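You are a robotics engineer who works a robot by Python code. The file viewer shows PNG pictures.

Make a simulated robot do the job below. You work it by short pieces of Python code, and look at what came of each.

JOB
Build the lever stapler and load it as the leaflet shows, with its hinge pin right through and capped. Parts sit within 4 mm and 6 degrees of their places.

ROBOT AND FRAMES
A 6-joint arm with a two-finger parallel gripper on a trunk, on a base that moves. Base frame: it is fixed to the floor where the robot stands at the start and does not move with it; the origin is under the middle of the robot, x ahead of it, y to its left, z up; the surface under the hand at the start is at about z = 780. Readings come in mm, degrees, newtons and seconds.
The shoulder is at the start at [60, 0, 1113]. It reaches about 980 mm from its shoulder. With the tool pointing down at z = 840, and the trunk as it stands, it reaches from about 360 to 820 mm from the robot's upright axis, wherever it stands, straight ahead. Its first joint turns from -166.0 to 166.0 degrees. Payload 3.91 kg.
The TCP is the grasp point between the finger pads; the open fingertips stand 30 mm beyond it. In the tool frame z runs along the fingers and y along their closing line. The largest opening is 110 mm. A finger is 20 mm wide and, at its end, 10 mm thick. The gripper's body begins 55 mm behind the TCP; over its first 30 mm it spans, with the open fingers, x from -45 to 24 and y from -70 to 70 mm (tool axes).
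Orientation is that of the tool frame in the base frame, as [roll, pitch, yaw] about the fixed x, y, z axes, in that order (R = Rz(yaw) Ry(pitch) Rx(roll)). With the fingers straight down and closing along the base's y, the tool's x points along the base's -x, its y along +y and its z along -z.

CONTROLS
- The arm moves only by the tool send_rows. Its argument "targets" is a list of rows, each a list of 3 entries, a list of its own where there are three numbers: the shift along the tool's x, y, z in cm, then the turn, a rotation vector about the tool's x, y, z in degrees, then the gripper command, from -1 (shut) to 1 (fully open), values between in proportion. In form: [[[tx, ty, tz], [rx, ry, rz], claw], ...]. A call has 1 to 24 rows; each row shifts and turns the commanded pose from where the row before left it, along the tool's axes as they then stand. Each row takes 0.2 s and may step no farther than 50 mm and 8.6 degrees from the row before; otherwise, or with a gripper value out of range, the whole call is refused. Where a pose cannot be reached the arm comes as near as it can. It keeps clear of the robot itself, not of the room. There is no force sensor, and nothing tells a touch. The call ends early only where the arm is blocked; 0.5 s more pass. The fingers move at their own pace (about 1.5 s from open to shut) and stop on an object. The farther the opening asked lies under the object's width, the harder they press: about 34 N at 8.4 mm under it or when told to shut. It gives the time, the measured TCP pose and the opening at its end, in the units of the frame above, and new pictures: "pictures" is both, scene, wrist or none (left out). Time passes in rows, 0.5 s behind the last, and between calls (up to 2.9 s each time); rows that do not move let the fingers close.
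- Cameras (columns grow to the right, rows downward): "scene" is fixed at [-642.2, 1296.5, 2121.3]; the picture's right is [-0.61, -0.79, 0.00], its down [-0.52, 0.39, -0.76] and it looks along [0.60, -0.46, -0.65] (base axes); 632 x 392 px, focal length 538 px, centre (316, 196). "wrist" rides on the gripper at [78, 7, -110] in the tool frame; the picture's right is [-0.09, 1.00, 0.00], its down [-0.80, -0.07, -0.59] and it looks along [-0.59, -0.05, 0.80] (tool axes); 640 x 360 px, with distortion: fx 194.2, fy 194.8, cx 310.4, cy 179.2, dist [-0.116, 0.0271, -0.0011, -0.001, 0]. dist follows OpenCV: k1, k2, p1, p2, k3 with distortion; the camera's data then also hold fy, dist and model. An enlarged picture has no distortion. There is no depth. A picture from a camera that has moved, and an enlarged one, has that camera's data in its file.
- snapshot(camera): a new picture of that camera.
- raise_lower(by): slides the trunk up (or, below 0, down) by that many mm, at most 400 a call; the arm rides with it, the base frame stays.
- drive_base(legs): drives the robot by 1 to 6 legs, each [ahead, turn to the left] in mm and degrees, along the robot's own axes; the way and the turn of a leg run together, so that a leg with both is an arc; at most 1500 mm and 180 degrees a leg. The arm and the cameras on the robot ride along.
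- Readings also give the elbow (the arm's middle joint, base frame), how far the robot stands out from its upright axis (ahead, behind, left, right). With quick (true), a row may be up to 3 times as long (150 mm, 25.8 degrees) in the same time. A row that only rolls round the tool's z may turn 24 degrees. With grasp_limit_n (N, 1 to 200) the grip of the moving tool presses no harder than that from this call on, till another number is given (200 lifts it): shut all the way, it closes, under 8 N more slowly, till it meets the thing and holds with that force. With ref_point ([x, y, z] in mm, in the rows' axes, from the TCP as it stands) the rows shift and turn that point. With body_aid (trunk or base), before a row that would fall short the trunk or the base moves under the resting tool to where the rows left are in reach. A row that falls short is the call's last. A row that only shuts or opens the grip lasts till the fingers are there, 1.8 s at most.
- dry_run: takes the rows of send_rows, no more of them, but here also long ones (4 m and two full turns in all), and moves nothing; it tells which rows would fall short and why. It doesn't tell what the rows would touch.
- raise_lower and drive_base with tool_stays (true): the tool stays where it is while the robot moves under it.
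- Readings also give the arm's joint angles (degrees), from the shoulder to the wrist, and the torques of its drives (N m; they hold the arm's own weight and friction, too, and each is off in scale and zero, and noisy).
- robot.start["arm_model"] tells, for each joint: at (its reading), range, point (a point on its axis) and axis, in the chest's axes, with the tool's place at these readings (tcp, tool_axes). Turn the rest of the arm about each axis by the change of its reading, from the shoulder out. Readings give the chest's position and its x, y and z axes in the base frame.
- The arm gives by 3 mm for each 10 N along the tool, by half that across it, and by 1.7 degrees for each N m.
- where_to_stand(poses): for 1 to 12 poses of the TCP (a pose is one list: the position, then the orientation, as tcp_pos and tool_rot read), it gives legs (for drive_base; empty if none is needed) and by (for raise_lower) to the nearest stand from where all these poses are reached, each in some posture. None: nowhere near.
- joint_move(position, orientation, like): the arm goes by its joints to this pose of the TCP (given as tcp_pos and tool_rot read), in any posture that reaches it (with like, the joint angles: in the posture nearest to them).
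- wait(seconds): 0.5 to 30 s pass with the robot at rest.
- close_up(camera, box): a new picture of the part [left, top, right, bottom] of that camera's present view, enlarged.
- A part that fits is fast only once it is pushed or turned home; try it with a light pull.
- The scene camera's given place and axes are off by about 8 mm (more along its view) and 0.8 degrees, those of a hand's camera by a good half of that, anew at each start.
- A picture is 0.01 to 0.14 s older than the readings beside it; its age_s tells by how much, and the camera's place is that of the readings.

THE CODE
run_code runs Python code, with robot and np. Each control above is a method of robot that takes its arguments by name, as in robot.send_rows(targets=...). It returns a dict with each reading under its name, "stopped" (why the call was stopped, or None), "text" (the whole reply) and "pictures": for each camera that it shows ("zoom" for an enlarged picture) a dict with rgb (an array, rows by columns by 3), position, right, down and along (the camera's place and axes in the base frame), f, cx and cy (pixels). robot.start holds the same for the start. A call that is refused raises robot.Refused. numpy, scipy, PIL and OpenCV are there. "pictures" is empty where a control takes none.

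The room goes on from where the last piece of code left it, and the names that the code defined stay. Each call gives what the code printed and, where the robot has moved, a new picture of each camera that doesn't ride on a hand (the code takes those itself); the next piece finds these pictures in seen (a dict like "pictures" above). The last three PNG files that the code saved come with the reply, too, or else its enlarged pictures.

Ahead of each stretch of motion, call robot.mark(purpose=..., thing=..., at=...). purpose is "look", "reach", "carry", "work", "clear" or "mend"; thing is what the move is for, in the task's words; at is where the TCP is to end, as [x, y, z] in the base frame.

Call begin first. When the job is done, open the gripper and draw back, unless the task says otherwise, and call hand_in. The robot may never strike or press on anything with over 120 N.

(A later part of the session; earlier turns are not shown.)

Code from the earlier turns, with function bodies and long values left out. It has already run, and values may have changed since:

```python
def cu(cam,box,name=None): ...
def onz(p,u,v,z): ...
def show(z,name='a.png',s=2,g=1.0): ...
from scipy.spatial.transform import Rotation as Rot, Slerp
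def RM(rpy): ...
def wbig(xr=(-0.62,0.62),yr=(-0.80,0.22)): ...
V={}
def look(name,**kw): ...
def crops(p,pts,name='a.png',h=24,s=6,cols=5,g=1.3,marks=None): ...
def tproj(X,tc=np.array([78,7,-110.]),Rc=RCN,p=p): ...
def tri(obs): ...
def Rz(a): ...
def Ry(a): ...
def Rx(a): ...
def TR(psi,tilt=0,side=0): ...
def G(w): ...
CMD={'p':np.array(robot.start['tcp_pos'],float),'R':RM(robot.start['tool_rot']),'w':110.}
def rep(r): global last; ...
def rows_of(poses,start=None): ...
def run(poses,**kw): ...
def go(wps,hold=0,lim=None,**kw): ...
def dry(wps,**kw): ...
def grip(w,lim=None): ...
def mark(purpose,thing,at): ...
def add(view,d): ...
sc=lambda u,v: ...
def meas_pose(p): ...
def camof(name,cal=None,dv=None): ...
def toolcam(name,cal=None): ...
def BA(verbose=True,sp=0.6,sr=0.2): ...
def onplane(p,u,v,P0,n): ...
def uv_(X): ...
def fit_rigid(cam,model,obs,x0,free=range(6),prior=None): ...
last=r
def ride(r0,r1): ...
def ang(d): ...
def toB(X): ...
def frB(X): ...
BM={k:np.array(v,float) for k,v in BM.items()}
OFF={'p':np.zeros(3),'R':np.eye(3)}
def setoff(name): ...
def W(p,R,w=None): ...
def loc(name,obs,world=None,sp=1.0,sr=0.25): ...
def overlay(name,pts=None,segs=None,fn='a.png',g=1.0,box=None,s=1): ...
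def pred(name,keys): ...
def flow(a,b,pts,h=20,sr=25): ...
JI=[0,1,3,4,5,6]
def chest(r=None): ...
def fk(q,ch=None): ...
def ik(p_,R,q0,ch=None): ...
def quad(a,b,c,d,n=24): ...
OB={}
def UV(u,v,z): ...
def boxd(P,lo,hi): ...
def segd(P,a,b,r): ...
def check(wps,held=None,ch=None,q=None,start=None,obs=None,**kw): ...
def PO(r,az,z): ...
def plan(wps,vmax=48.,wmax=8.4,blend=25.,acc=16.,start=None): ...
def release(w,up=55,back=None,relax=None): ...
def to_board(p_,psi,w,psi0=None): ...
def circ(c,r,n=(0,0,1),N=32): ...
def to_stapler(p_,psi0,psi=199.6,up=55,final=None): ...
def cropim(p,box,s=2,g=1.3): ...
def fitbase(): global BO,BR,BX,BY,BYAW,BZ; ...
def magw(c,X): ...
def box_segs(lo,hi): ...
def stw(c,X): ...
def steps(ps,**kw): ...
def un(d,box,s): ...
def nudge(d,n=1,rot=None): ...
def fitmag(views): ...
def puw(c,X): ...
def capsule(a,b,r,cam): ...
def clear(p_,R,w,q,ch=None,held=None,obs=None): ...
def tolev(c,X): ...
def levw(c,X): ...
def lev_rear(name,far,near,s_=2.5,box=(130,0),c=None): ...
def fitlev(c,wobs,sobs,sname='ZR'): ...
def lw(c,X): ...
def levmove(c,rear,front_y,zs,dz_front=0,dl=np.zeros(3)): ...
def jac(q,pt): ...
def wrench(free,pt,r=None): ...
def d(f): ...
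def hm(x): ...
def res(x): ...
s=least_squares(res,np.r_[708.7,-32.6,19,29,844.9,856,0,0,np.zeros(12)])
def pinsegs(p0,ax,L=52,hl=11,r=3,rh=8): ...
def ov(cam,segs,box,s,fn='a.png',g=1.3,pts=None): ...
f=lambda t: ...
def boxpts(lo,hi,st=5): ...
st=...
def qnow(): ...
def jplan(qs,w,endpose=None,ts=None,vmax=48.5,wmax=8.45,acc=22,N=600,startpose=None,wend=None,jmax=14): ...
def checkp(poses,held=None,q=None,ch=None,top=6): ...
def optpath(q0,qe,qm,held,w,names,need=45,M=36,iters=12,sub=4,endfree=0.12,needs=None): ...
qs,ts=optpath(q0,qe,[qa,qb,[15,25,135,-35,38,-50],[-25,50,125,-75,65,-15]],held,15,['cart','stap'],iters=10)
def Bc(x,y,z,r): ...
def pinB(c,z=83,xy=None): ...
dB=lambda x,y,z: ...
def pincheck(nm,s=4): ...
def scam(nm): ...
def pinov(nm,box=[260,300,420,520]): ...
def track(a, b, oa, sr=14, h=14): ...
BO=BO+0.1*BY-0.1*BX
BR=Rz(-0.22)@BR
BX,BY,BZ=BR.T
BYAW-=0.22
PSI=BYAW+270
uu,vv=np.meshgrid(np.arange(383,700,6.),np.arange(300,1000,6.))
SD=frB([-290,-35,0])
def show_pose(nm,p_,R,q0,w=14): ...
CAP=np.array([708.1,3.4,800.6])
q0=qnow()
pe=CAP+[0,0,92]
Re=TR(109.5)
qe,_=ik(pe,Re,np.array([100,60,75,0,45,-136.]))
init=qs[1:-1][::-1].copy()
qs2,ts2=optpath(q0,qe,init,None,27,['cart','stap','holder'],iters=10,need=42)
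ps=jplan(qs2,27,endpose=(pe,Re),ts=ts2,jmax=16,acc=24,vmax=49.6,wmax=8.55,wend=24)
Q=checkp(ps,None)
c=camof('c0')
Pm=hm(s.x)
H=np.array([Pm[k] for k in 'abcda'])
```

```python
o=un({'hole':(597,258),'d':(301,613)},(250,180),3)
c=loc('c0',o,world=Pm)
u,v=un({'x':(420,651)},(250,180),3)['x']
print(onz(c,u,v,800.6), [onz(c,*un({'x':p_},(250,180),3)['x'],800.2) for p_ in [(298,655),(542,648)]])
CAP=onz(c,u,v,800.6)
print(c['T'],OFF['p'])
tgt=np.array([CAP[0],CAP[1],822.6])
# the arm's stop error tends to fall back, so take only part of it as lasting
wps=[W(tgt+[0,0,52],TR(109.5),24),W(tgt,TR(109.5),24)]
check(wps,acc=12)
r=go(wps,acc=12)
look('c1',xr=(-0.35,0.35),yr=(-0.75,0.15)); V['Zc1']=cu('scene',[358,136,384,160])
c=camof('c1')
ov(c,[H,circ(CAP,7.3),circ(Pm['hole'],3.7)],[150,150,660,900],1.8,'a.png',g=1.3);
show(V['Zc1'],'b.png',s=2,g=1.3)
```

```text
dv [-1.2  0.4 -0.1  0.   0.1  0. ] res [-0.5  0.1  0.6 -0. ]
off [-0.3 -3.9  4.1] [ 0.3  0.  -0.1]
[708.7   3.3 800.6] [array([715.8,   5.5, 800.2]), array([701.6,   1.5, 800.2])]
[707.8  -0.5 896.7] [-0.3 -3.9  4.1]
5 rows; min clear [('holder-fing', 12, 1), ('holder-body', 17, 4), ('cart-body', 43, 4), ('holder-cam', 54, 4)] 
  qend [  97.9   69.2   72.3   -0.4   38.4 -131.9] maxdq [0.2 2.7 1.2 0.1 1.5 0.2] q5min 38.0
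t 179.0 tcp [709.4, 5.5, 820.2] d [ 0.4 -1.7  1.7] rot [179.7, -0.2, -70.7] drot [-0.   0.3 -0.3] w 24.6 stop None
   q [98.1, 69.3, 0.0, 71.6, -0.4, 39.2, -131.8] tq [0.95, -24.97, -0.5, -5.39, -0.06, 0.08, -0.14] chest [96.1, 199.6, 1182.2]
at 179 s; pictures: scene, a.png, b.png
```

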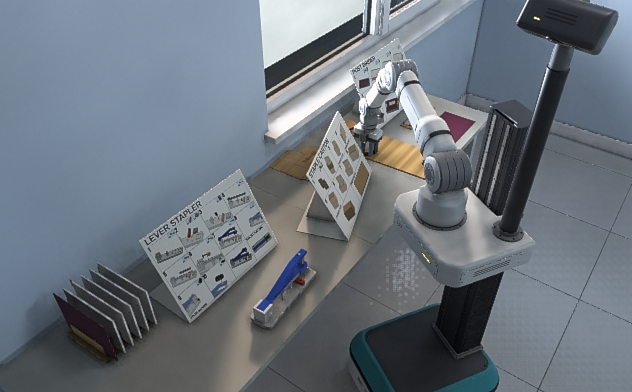

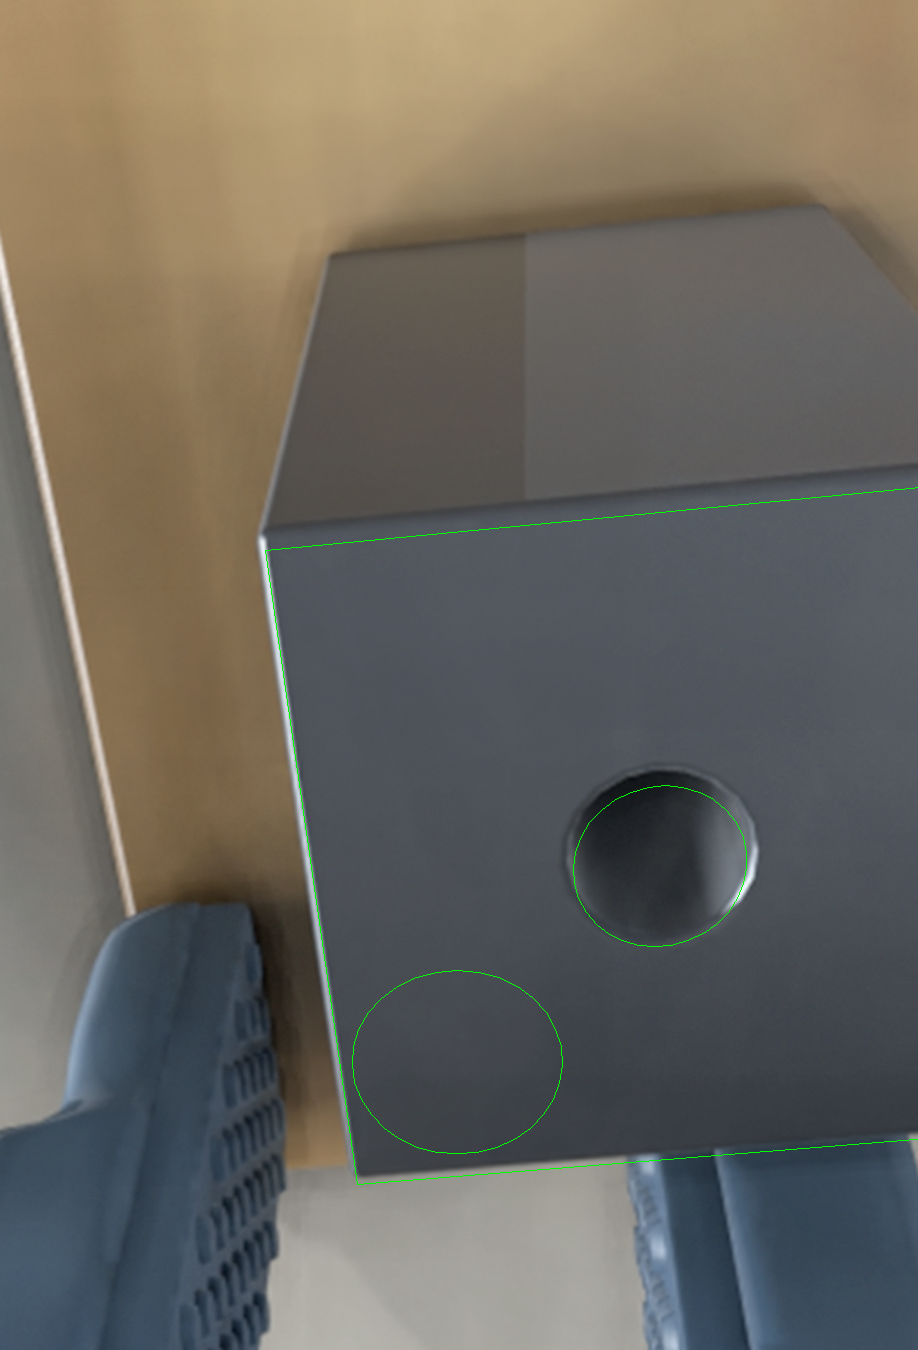

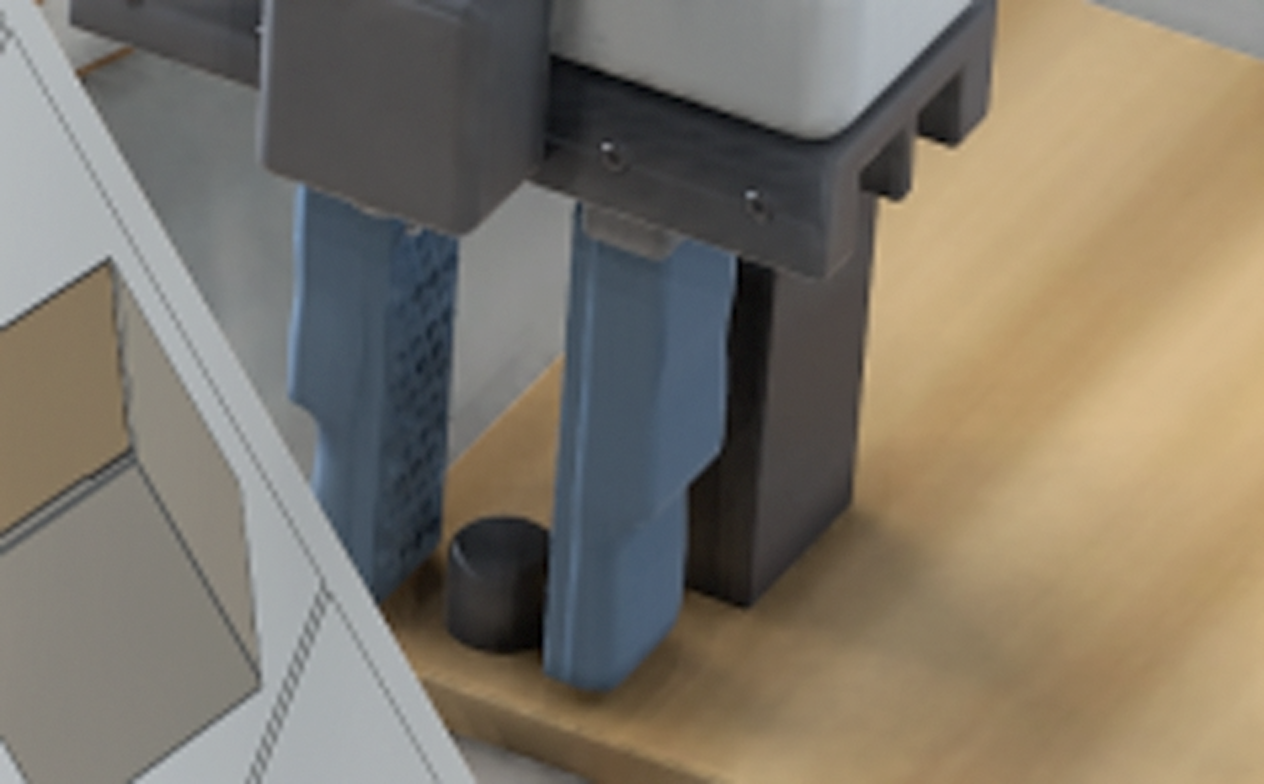

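```python
o=un({'hole':(662,856),'d':(354,1178),'a':(260,530),'a0':(329,256),'b0':(824,205)},(150,150),1.8)
c=loc('c1',o,world=Pm)
ct=c['R'].T@(np.array([CAP[0],CAP[1],789.2])-c['T']); print('cap bottom in tool',ct,c['T'])
dd=c['R']@np.array([ct[0],ct[1],min(0,ct[2]-32.0)]); print(dd)
p=CMD['p']+dd
r=run([(p,CMD['R'],21),(p,CMD['R'],0)])
V['Zc2']=cu('scene',[358,136,384,160]); show(V['Zc2'],'b.png',s=2,g=1.3)
```

```text
dv [-0.4  0.9 -0.9 -0.1  0.   0. ] res [-0.6 -0.3  0.2 -0.3  0.2  0.4 -1.   0.1  1.2  0. ]
off [ 0.  -1.3  0.5] [ 0.   0.3 -0.2]
cap bottom in tool [ 2.3  0.9 29.8] [709.    5.9 819. ]
[-0.1 -2.5  2.2]
t 179.7 tcp [708.6, 3.7, 821.0] d [-0.3 -1.   0.3] rot [179.7, -0.2, -70.7] drot [-0.   0.3 -0.3] w 13.8 stop None
   q [98.3, 69.1, 0.0, 71.6, -0.4, 39.4, -132.1] tq [-0.02, -25.13, -1.08, -6.6, -0.12, 0.09, -0.14] chest [96.1, 199.6, 1182.2]
at 180 s; pictures: scene, b.png
```

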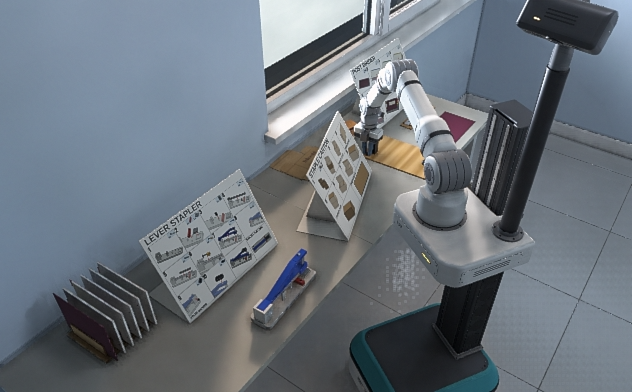

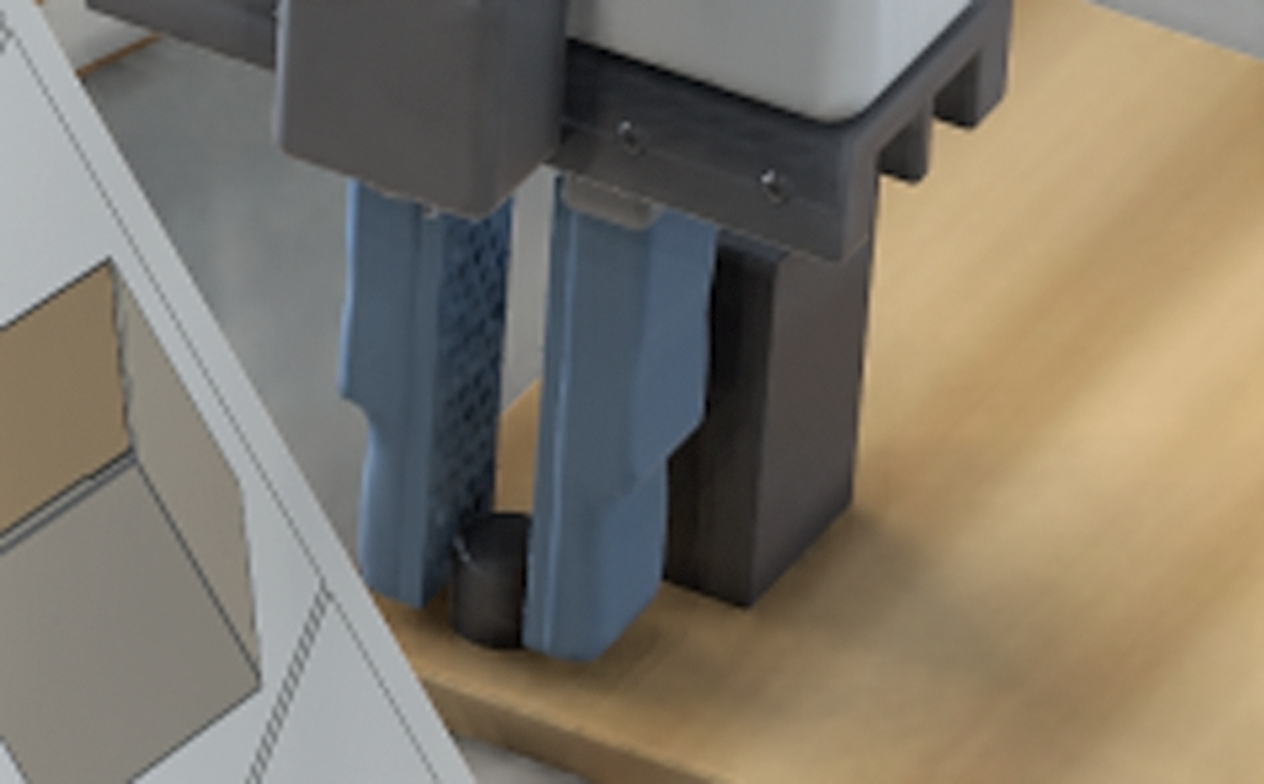

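```python
mark('carry','cap',SD+[0,0,32])
p=CMD['p']; away=np.array([np.cos(np.radians(109.5)),np.sin(np.radians(109.5)),0])
r=run([(p+[0,0,8],CMD['R'],0),(p+[0,0,30]+away*1,CMD['R'],0),(p+[-3,0,58]+away*2,CMD['R'],0),(p+[-14,4,78]+away*2,CMD['R'],0)])
look('c3',xr=(-0.3,0.3),yr=(-0.5,0.1)); V['Zc3']=cu('scene',[358,124,384,148])
tc=toolcam('c3')
ov(tc,[circ([0,0,31.5],7.35),circ([0,0,20],7.35)],[220,280,480,560],4,'a.png',g=1.6); show(V['Zc3'],'b.png',s=2,g=1.3)
OFF['p']=np.array([-0.3,-1.5,1.5]); OFF['R']=np.eye(3)
q0=qnow(); pe=SD+[0,0,32+28]; Re=TR(PSI)
qe,_=ik(pe,Re,np.array([-6,68,78,0,35,-119.]))
init=[ik(np.array(p_),TR(ps_),q0)[0] for p_,ps_ in [([570,120,985.],125),([455,320,1030.],150),([340,520,1010.],172),([220,720,940.],190)]]
qs3,ts3=optpath(q0,qe,init,([-8,-8,20],[8,8,32]),14,['cart','stap','holder'],iters=10,need=42)
ps=jplan(qs3,0,endpose=W(pe,Re)[:2],ts=ts3,jmax=16,acc=24,vmax=49.6,wmax=8.55)
Q=checkp(ps,([-8,-8,20],[8,8,32]))
for p_,q_ in zip(ps,Q[1:]): print(p_[0].round(),q_.round())
```

```text
t 181.0 tcp [691.7, 9.6, 900.8] d [-2.5 -1.   2.1] rot [179.9, -0.3, -70.7] drot [-0.   0.  -0.3] w 13.8 stop None
   q [98.5, 58.1, 0.0, 80.9, -0.4, 40.8, -132.2] tq [0.3, -24.03, -0.5, -6.46, -0.04, 0.13, -0.22] chest [96.0, 199.5, 1182.1]
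opt 29.4 28.257557944529715
23 rows [('stap-fing', 19, 21), ('cart-fing', 22, 1), ('table-held', 26, 22), ('stap-held', 28, 21), ('table-fing', 28, 22), ('cart-body', 29, 1)] 
 qend [  -5.9   64.8   78.6   -0.    36.6 -118.4] maxdq [ 8.8  5.9 10.1  0.2  3.   4.2] q5min 22.0 q3max 141.0
[677.  24. 909.] [  98.   55.   86.   -0.   39. -134.]
[642.  53. 928.] [  96.   50.   95.   -0.   37. -137.]
[609.  83. 944.] [  94.   44.  104.   -0.   34. -139.]
[578. 117. 960.] [  92.   39.  112.   -0.   32. -141.]
[549. 154. 973.] [  88.   35.  118.   -0.   30. -142.]
[523. 193. 985.] [  84.   31.  124.   -0.   29. -143.]
[498. 234. 994.] [  79.   27.  129.    0.   27. -143.]
[ 472.  274. 1001.] [  73.   24.  133.    0.   26. -142.]
[ 447.  315. 1005.] [  66.   22.  137.    0.   25. -140.]
[ 421.  357. 1006.] [  58.   20.  139.    0.   24. -137.]
[ 395.  398. 1004.] [  49.   20.  141.    0.   23. -133.]
[370. 439. 999.] [  40.   21.  141.    0.   22. -129.]
[345. 480. 992.] [  32.   23.  140.    0.   22. -125.]
[320. 521. 982.] [  24.   25.  137.    0.   22. -121.]
[296. 561. 970.] [  17.   28.  134.    0.   22. -118.]
[273. 601. 956.] [  10.   32.  130.    0.   23. -116.]
[250. 641. 941.] [   5.   36.  125.    0.   24. -114.]
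[230. 682. 924.] [   1.   41.  118.    0.   25. -113.]
[214. 724. 906.] [  -2.   46.  111.    0.   27. -113.]
[205. 768. 887.] [  -4.   51.  103.    0.   29. -114.]
[203. 812. 868.] [  -5.   56.   94.    0.   32. -115.]
[206. 857. 849.] [  -6.   62.   84.    0.   35. -117.]
[208. 879. 839.] [  -6.   65.   79.   -0.   37. -118.]
at 181 s; pictures: scene, a.png, b.png
```

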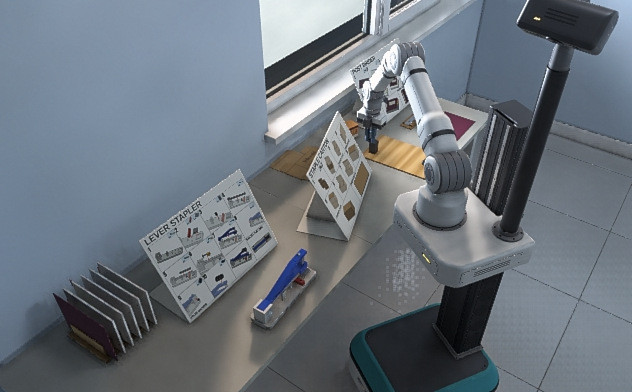

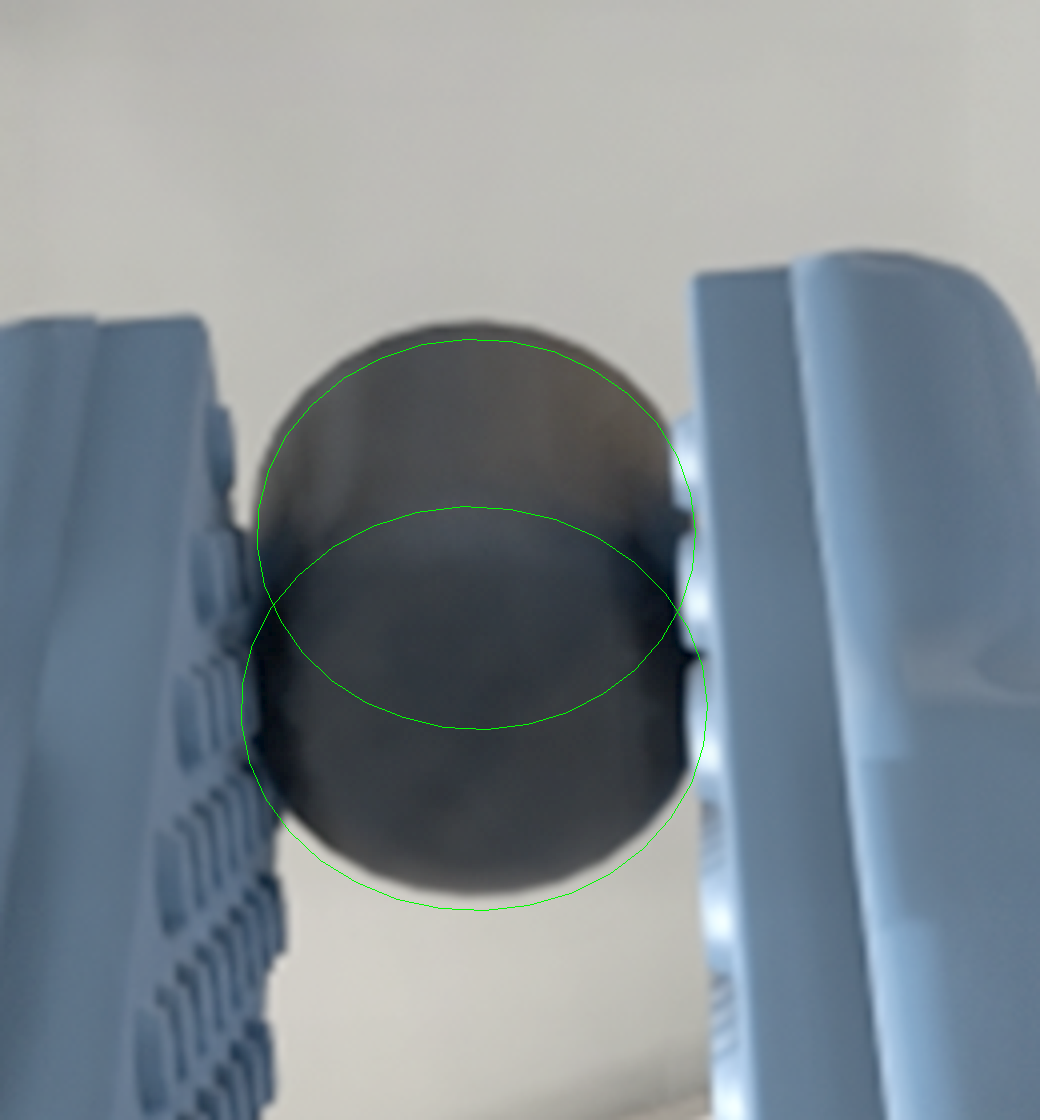

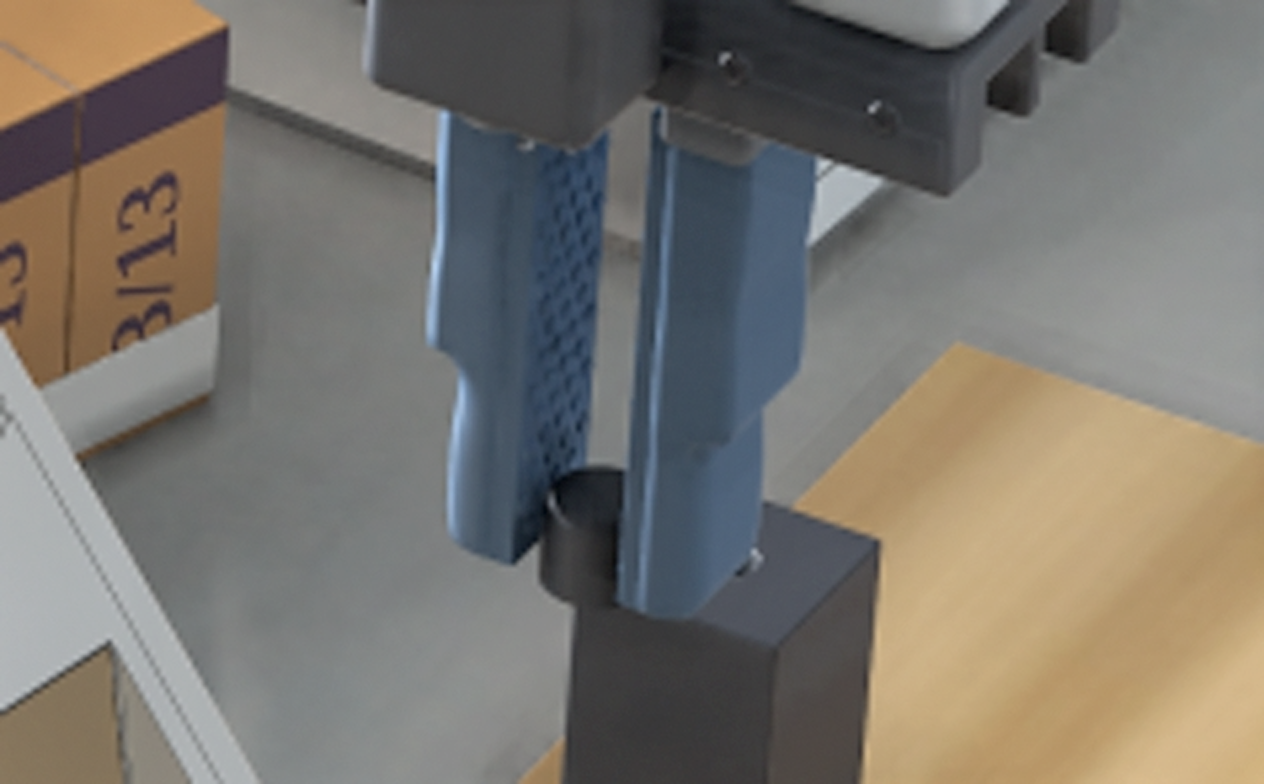

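```python
hc=([-8,-8,20],[8,8,32])
pe=SD+[0,0,32+20]
qe,_=ik(pe,Re,qe)
init=[ik(np.array(p_),TR(ps_),q0)[0] for p_,ps_ in [([560,105,985.],125),([445,320,1020.],150),([315,520,1000.],172),([190,740,930.],190)]]
ps=jplan([q0]+init+[qe],0,endpose=W(pe,Re)[:2],ts=ts3,jmax=16,acc=22,vmax=49.6,wmax=8.55)
Q=checkp(ps,hc)
rr=robot.dry_run(targets=rows_of(ps[:24])); print(rr['text'])
for p_,q_ in zip(ps,Q[1:]): print(p_[0].round(),q_.round())
show(V['Zc3'],'b.png',s=1)
```

```text
24 rows [('table-held', 19, 23), ('table-fing', 21, 23), ('stap-fing', 23, 22), ('stap-held', 35, 22), ('stap-body', 38, 23), ('cart-fing', 44, 1)] 
 qend [  -5.9   65.7   78.1   -0.    36.2 -118.4] maxdq [8.8 6.6 9.7 0.1 3.1 4.4] q5min 19.0 q3max 143.0
every row is in reach
[677.  16. 912.] [  98.   55.   85.   -0.   39. -134.]
[642.  32. 935.] [  98.   49.   95.   -0.   36. -138.]
[606.  57. 957.] [  97.   43.  104.   -0.   33. -141.]
[575.  90. 975.] [  95.   37.  112.   -0.   31. -143.]
[549. 130. 989.] [  92.   32.  119.    0.   29. -144.]
[ 527.  172. 1000.] [  87.   28.  125.    0.   27. -144.]
[ 506.  215. 1008.] [  81.   25.  129.    0.   26. -144.]
[ 483.  259. 1014.] [  75.   22.  134.    0.   25. -143.]
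[ 460.  301. 1017.] [  68.   20.  137.    0.   23. -141.]
[ 434.  343. 1017.] [  60.   18.  140.    0.   22. -138.]
[ 407.  384. 1016.] [  52.   17.  142.    0.   21. -134.]
[ 379.  424. 1012.] [  43.   17.  143.    0.   20. -130.]
[ 352.  465. 1007.] [  35.   18.  143.    0.   19. -126.]
[ 326.  506. 1001.] [  26.   20.  141.    0.   19. -121.]
[302. 548. 993.] [  19.   23.  138.    0.   19. -118.]
[278. 590. 983.] [  12.   26.  134.    0.   20. -115.]
[254. 631. 971.] [   6.   30.  129.    0.   21. -113.]
[230. 672. 958.] [   1.   34.  124.    0.   22. -111.]
[207. 712. 942.] [  -3.   39.  117.    0.   24. -110.]
[186. 752. 923.] [  -6.   44.  110.    0.   26. -109.]
[176. 793. 899.] [  -8.   50.  102.    0.   28. -111.]
[180. 833. 872.] [  -8.   56.   92.    0.   32. -113.]
[197. 865. 845.] [  -7.   63.   83.   -0.   35. -117.]
[208. 879. 831.] [  -6.   66.   78.   -0.   36. -118.]
at 181 s; pictures: scene, b.png
```

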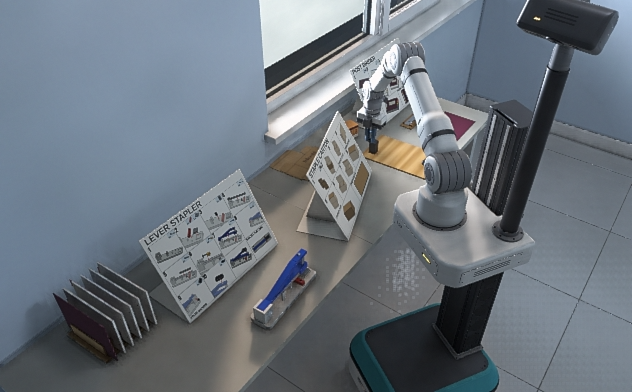

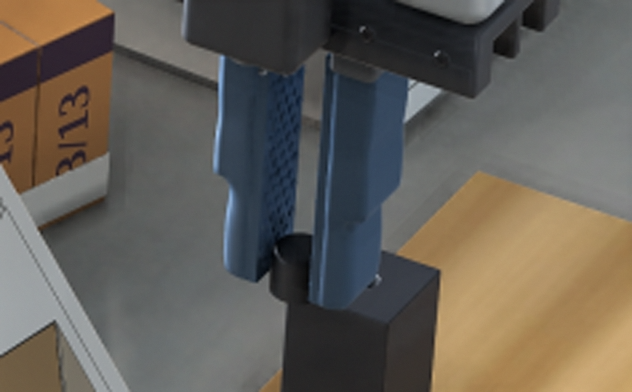

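```python
r=run(ps)
look('c4',xr=(-0.62,0.62),yr=(-0.85,0.1)); V['Zc4']=cu('scene',[228,305,284,345])
c=camof('c4')
ks=['hNB','hFB','hNF','hFF','hNBb','hFBb']
print(pred('c4',ks))
ov(c,None,[0,0,1438,1100],1,'a.png',g=1.2,pts=[frB(BM[k]) for k in ks]); show(V['Zc4'],'b.png',s=2,g=1.2)
```

```text
t 186.2 tcp [209.4, 876.9, 833.5] d [ 1.4 -2.   2.5] rot [-179.8, -0.1, 19.3] drot [ 0.2 -0.  -0.3] w 13.8 stop None
   q [-5.8, 65.1, 0.0, 79.0, 0.0, 35.7, -118.2] tq [0.42, -24.66, -0.72, -5.52, -0.16, -0.03, -0.11] chest [96.1, 199.9, 1182.2]
{'hNB': [1286.8, 897.5], 'hFB': [1403.0, 396.1], 'hNF': [1731.3, 861.3], 'hFF': [1985.2, 337.7], 'hNBb': [1134.6, 687.0], 'hFBb': [1182.2, 307.2]}
at 186 s; pictures: scene, a.png, b.png
```

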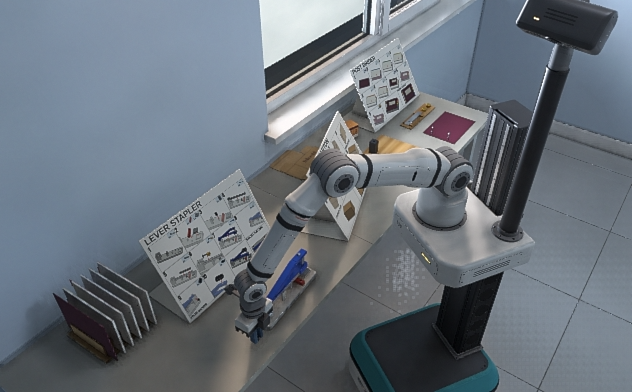

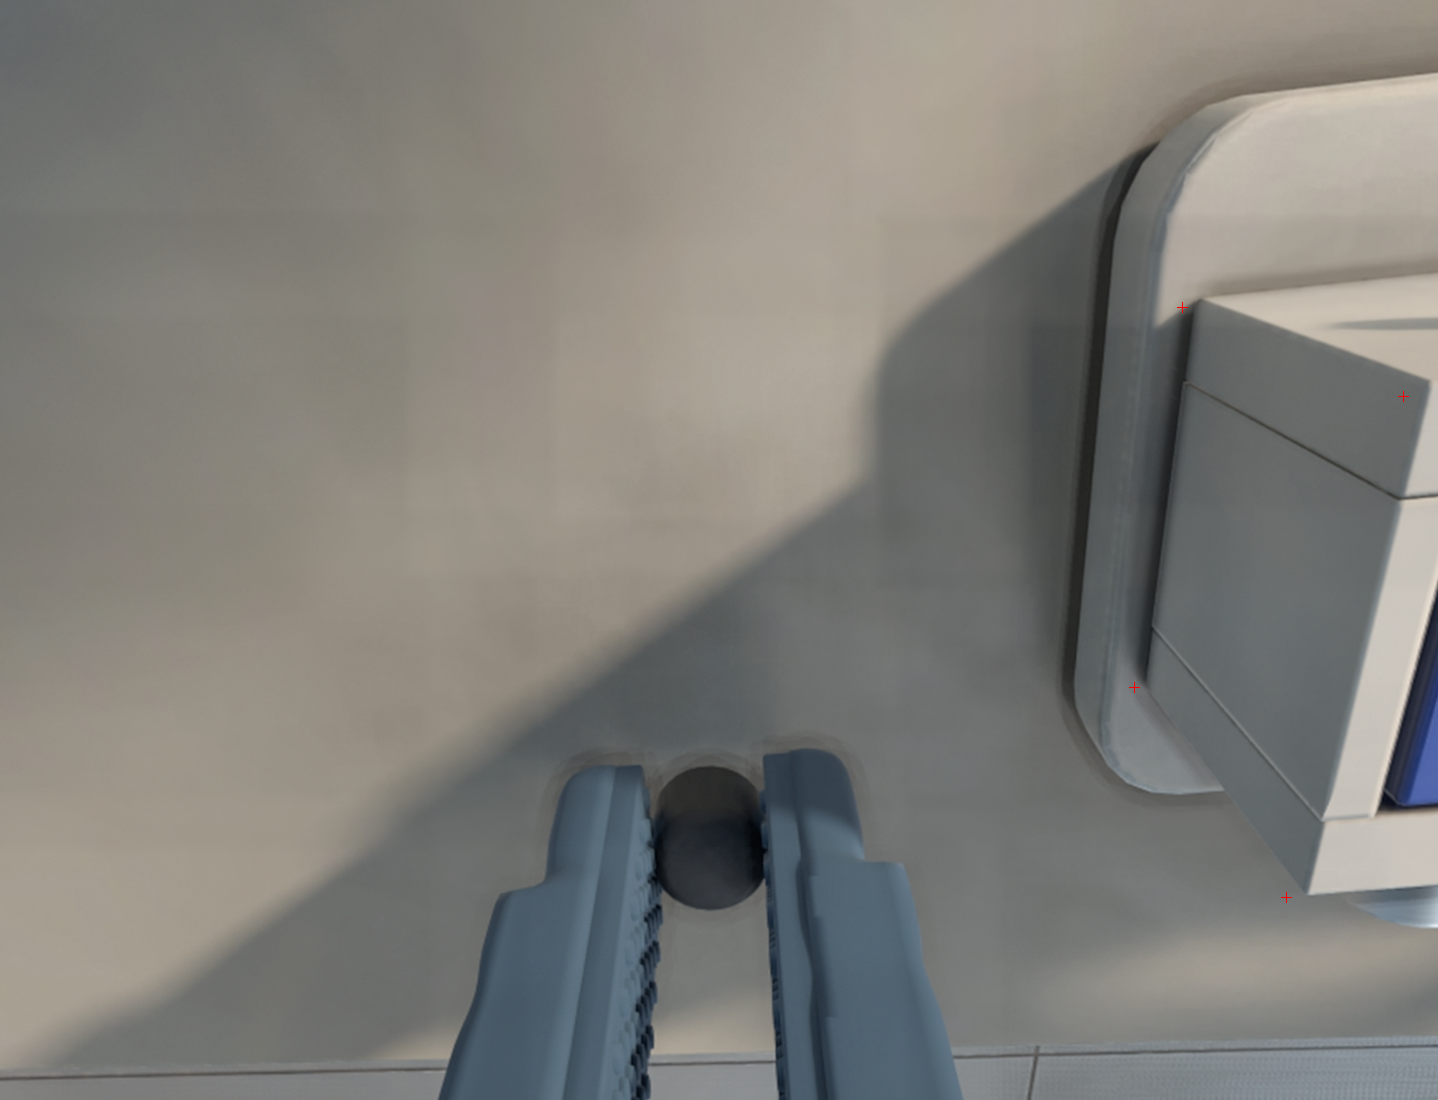

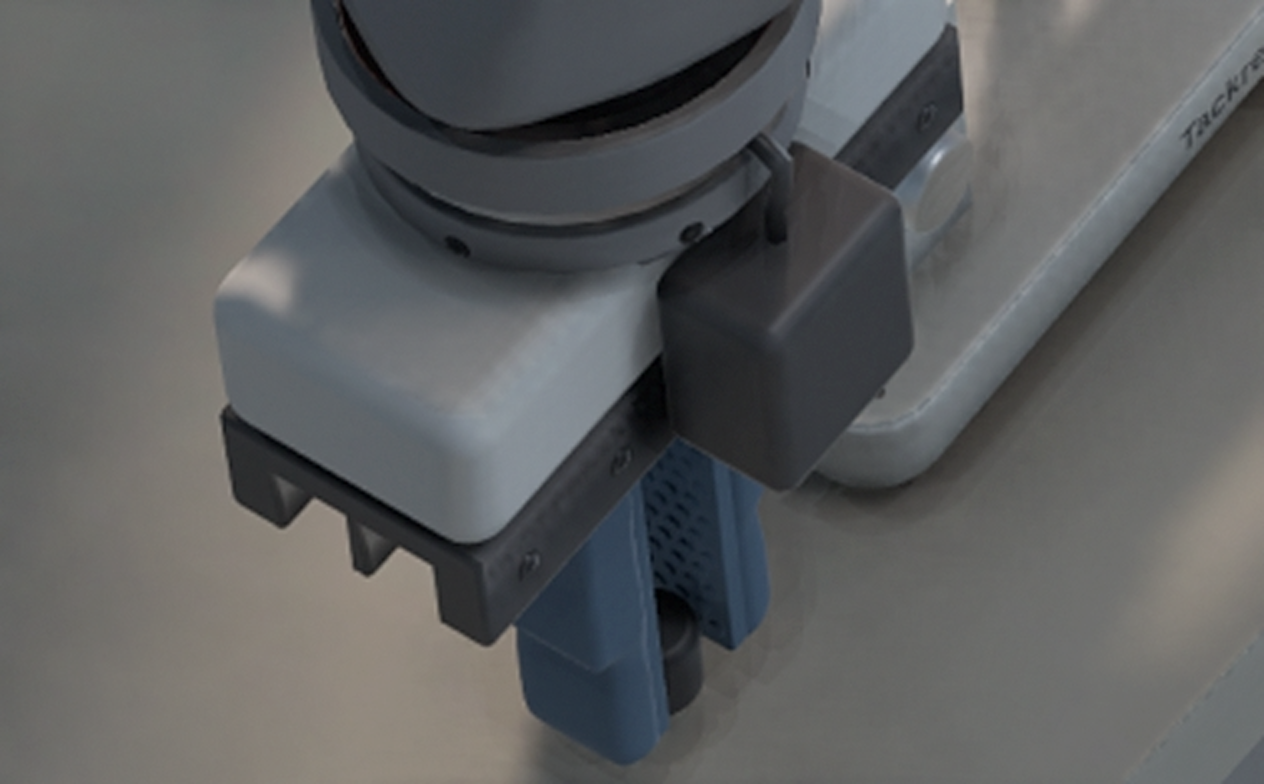

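```python
c=loc('c4',{'hFB':(1432,380),'hNB':(1308,895),'hFBb':(1199,301),'hNBb':(1146,685)})
print(c['T'])
fr=np.array(last['joint torques'])[JI]
dz=812.3-c['T'][2]
p=CMD['p']
r=run([(p+[0,0,dz*k],CMD['R'],0) for k in (0.4,0.75,0.93,1.0)])
look('c5',xr=(-0.3,0.8),yr=(-0.85,0.1)); V['Zc5']=cu('scene',[240,322,272,348])
c=camof('c5'); wrench(fr,c['T']+c['R']@[0,0,31])
ov(c,None,[0,0,1276,1100],1,'a.png',g=1.2,pts=[frB(BM[k]) for k in ks]); show(V['Zc5'],'b.png',s=2,g=1.3)
```

```text
dv [-1.4  0.7 -1.4  0.1 -0.4  0.2] res [ 0.2  0.7 -0.3 -0.4 -0.9 -0.9  1.3  0.4]
off [ 0.4 -1.   1.7] [ 0.3 -0.4  0. ]
[208.5 877.9 832.7]
t 187.1 tcp [210.0, 877.6, 813.8] d [ 2.  -1.3  3.2] rot [-179.8, -0.2, 19.3] drot [ 0.3 -0.1 -0.3] w 13.8 stop None
   q [-5.8, 67.5, 0.0, 77.8, -0.1, 34.5, -118.1] tq [-0.34, -23.9, -1.11, -5.38, -0.1, -0.06, -0.08] chest [96.0, 199.9, 1182.2]
force by arm (base-local) [-1.01 -0.85 -1.36] moment [ 0.16 -0.17 -0.03]
at 187 s; pictures: scene, a.png, b.png
```

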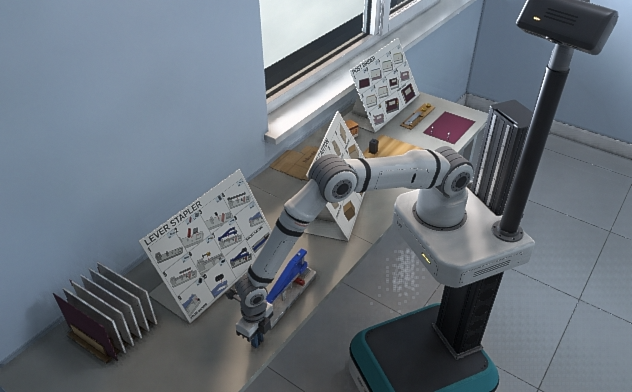

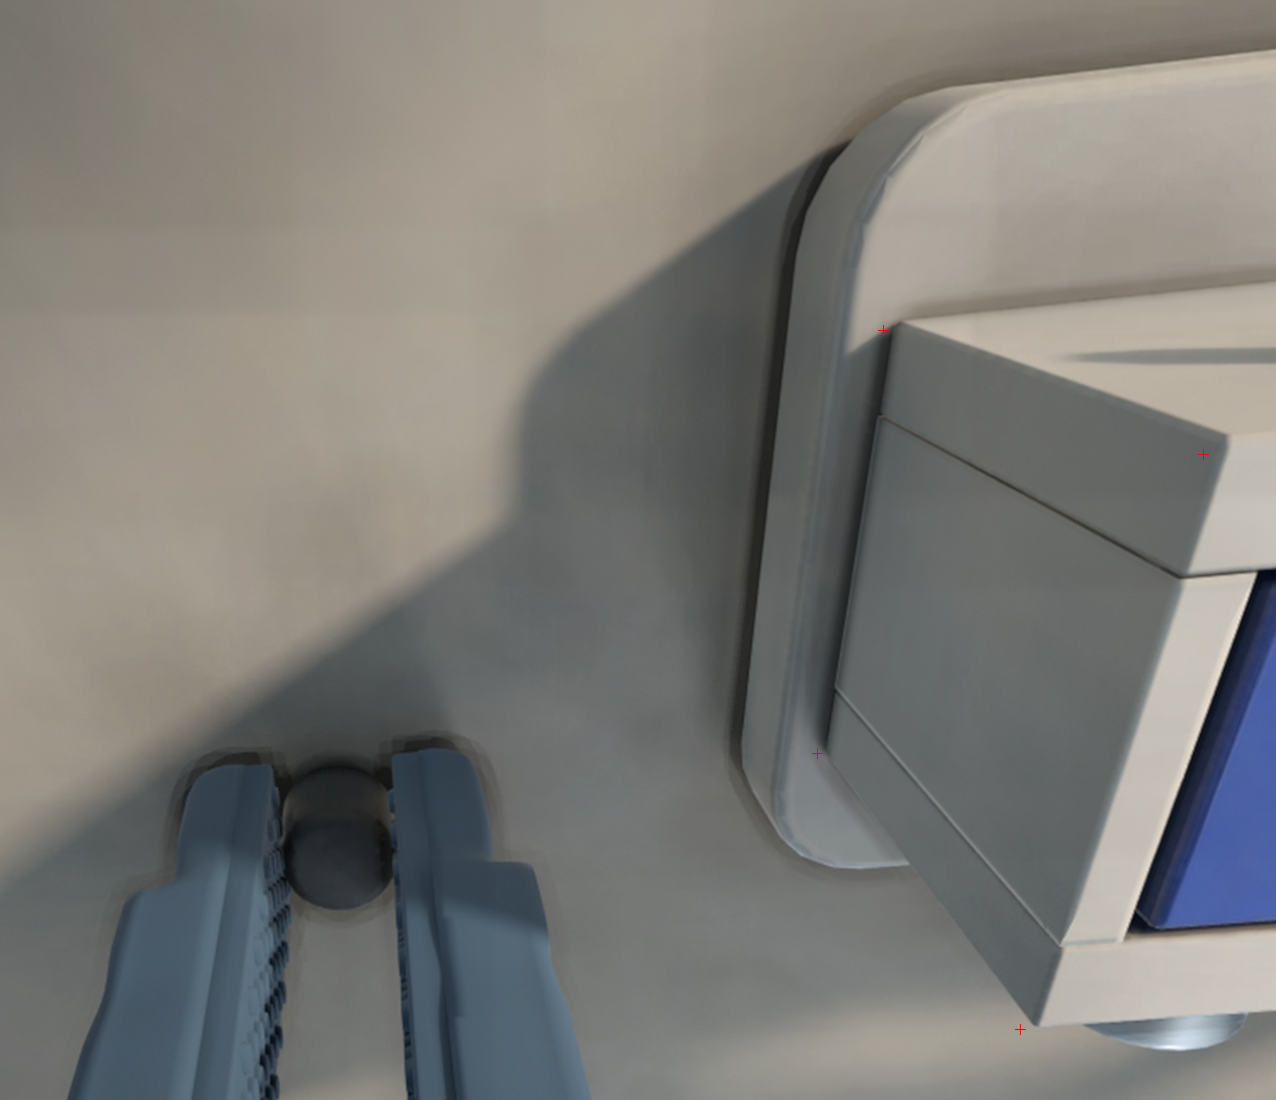

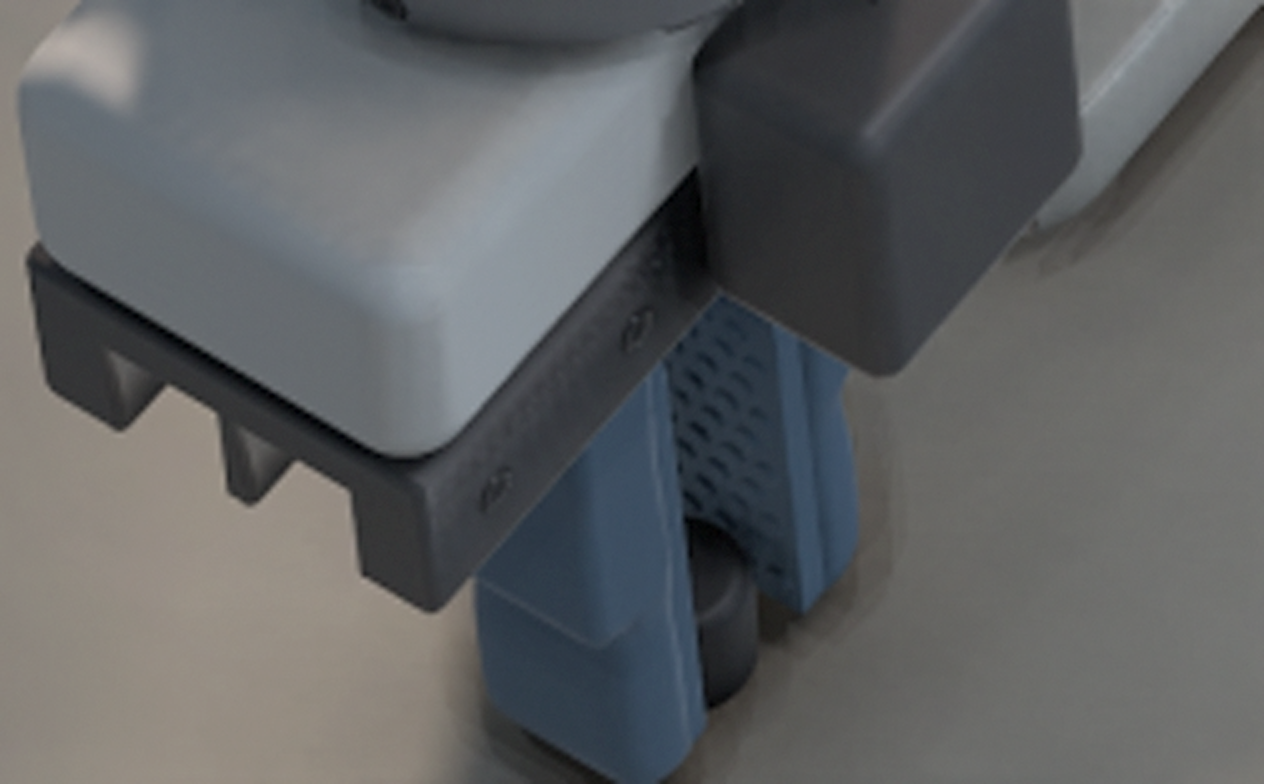

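```python
c=loc('c5',{'hFB':(1229,436),'hNB':(1039,1026),'hFBb':(901,322),'hNBb':(828,751)})
print(c['T'], uv_(onz(camof('c4'),200,1070,780.5)), uv_(onz(camof('c4'),1200,1042,780.5)))
CB=c['T']+c['R']@np.array([0.5,0,31.7]); print('cap bottom',CB)
AL=75
def capgrasp(CB,al,e,h):
    R=TR(PSI,-al); corner=np.array([CB[0],CB[1],780.5+h])+BY*e
    return corner-R@np.array([-10,0,30]),R
dz=min(0,780.5-CB[2])
p=CMD['p']+[0,0,dz]
ps=[(p,CMD['R'],0),(p,CMD['R'],26)]
for k in [0.06,0.17,0.28,0.39,0.5,0.61,0.72,0.83,0.94,1.0]:
    p_,R=capgrasp(CB,AL*k,-10+16*k,3.5+3*np.sin(np.pi*k)); ps.append(W(p_,R,26))
Q=checkp(ps)
print([p_[0].round(1) for p_ in ps])
print(robot.dry_run(targets=rows_of(ps))['text'])
show(V['Zc5'],'b.png',s=1)
```

```text
dv [-1.1  0.6 -0.7  0.4 -0.2  0. ] res [ 0.6  0.2 -0.6 -0.  -2.   0.1  1.4 -0.6]
off [ 0.4 -0.8  2.7] [ 0.6 -0.3 -0.1]
[208.5 878.1 813.2] [385.4 879.7 780.5] [387.2 701.7 780.5]
cap bottom [209.1 878.6 781.5]
12 rows [('table-fing', 0, 0), ('stap-body', 16, 0), ('table-body', 17, 11), ('stap-fing', 18, 1), ('stap-cam', 60, 0), ('table-wrist', 67, 11)] 
 qend [-25.8  83.4  77.4 -92.8  72.6 -20.4] maxdq [ 2.7  4.1  3.4 19.   8.1 19.8] q5min 29.0 q3max 86.0
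[array([208. , 878.9, 809.5]), array([208. , 878.9, 809.5]), array([207.3, 878.9, 812.6]), array([204.8, 878. , 814.3]), array([202.2, 877.1, 815.2]), array([199.6, 876.1, 815.2]), array([197.1, 875.3, 814.2]), array([194.8, 874.4, 812.2]), array([192.8, 873.7, 809.4]), array([191.1, 873.2, 805.7]), array([189.9, 872.7, 801.3]), array([189.5, 872.6, 798.8])]
every row is in reach
at 187 s; pictures: scene, b.png
```

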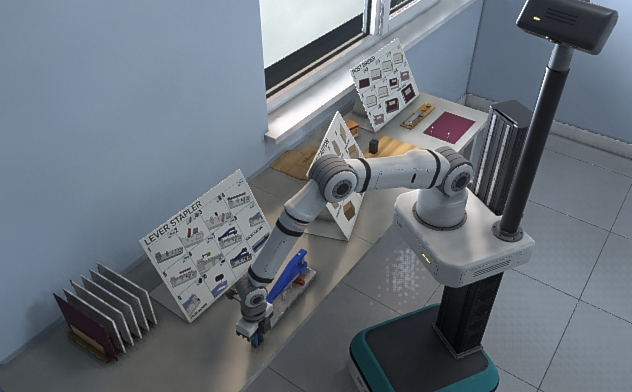

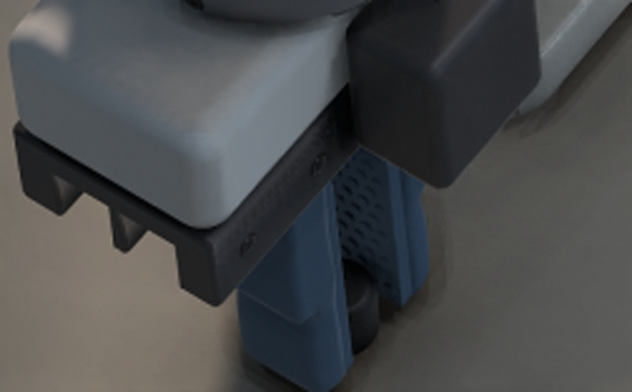

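```python
OFF['p']=np.array([0.4,-1,1.9]); OFF['R']=Rot.from_rotvec([0.25,-0.1,-0.2],degrees=True).as_matrix()
p=CMD['p']+[0,0,-1.1]
r=run([(p,CMD['R'],0),(p,CMD['R'],34)])
CB[2]=780.5
mark('reach','cap',capgrasp(CB,AL,6,1.8)[0])
ps=[]
for k in [0.03,0.1,0.19,0.29,0.39,0.49,0.59,0.69,0.79,0.88,0.96,1.0]:
    p_,R=capgrasp(CB,AL*k,-10+16*k,5+6*np.sin(np.pi*k)**0.7); ps.append(W(p_,R,34))
r=run(ps)
look('c6',xr=(-0.3,0.8),yr=(-0.75,0.1)); V['Zc6']=cu('scene',[244,325,276,351])
c=camof('c6')
ov(c,[circ(CB,7.35),circ(CB+[0,0,11.5],7.35)],[0,0,1276,986],1,'a.png',g=1.2,pts=[frB(BM[k]) for k in ks]); show(V['Zc6'],'b.png',s=2,g=1.3)
```

```text
t 188.0 tcp [207.8, 878.6, 810.7] d [-0.2 -0.3  1.2] rot [-179.8, -0.2, 19.3] drot [ 0.3 -0.1 -0.3] w 34.0 stop None
   q [-5.9, 67.8, 0.0, 77.4, -0.1, 34.5, -118.0] tq [0.72, -25.45, -1.15, -5.43, -0.05, -0.06, -0.24] chest [96.0, 200.0, 1182.2]
t 190.8 tcp [189.3, 871.5, 803.2] d [-0.2 -1.2  2.2] rot [-179.9, -74.6, 19.5] drot [ 0.1  0.3 -0.2] w 34.0 stop None
   q [-25.9, 82.7, 0.0, 78.2, -92.8, 72.7, -19.7] tq [0.79, -23.25, -1.27, -4.32, -0.42, 1.02, -0.2] chest [95.9, 200.1, 1182.2]
at 191 s; pictures: scene, a.png, b.png
```

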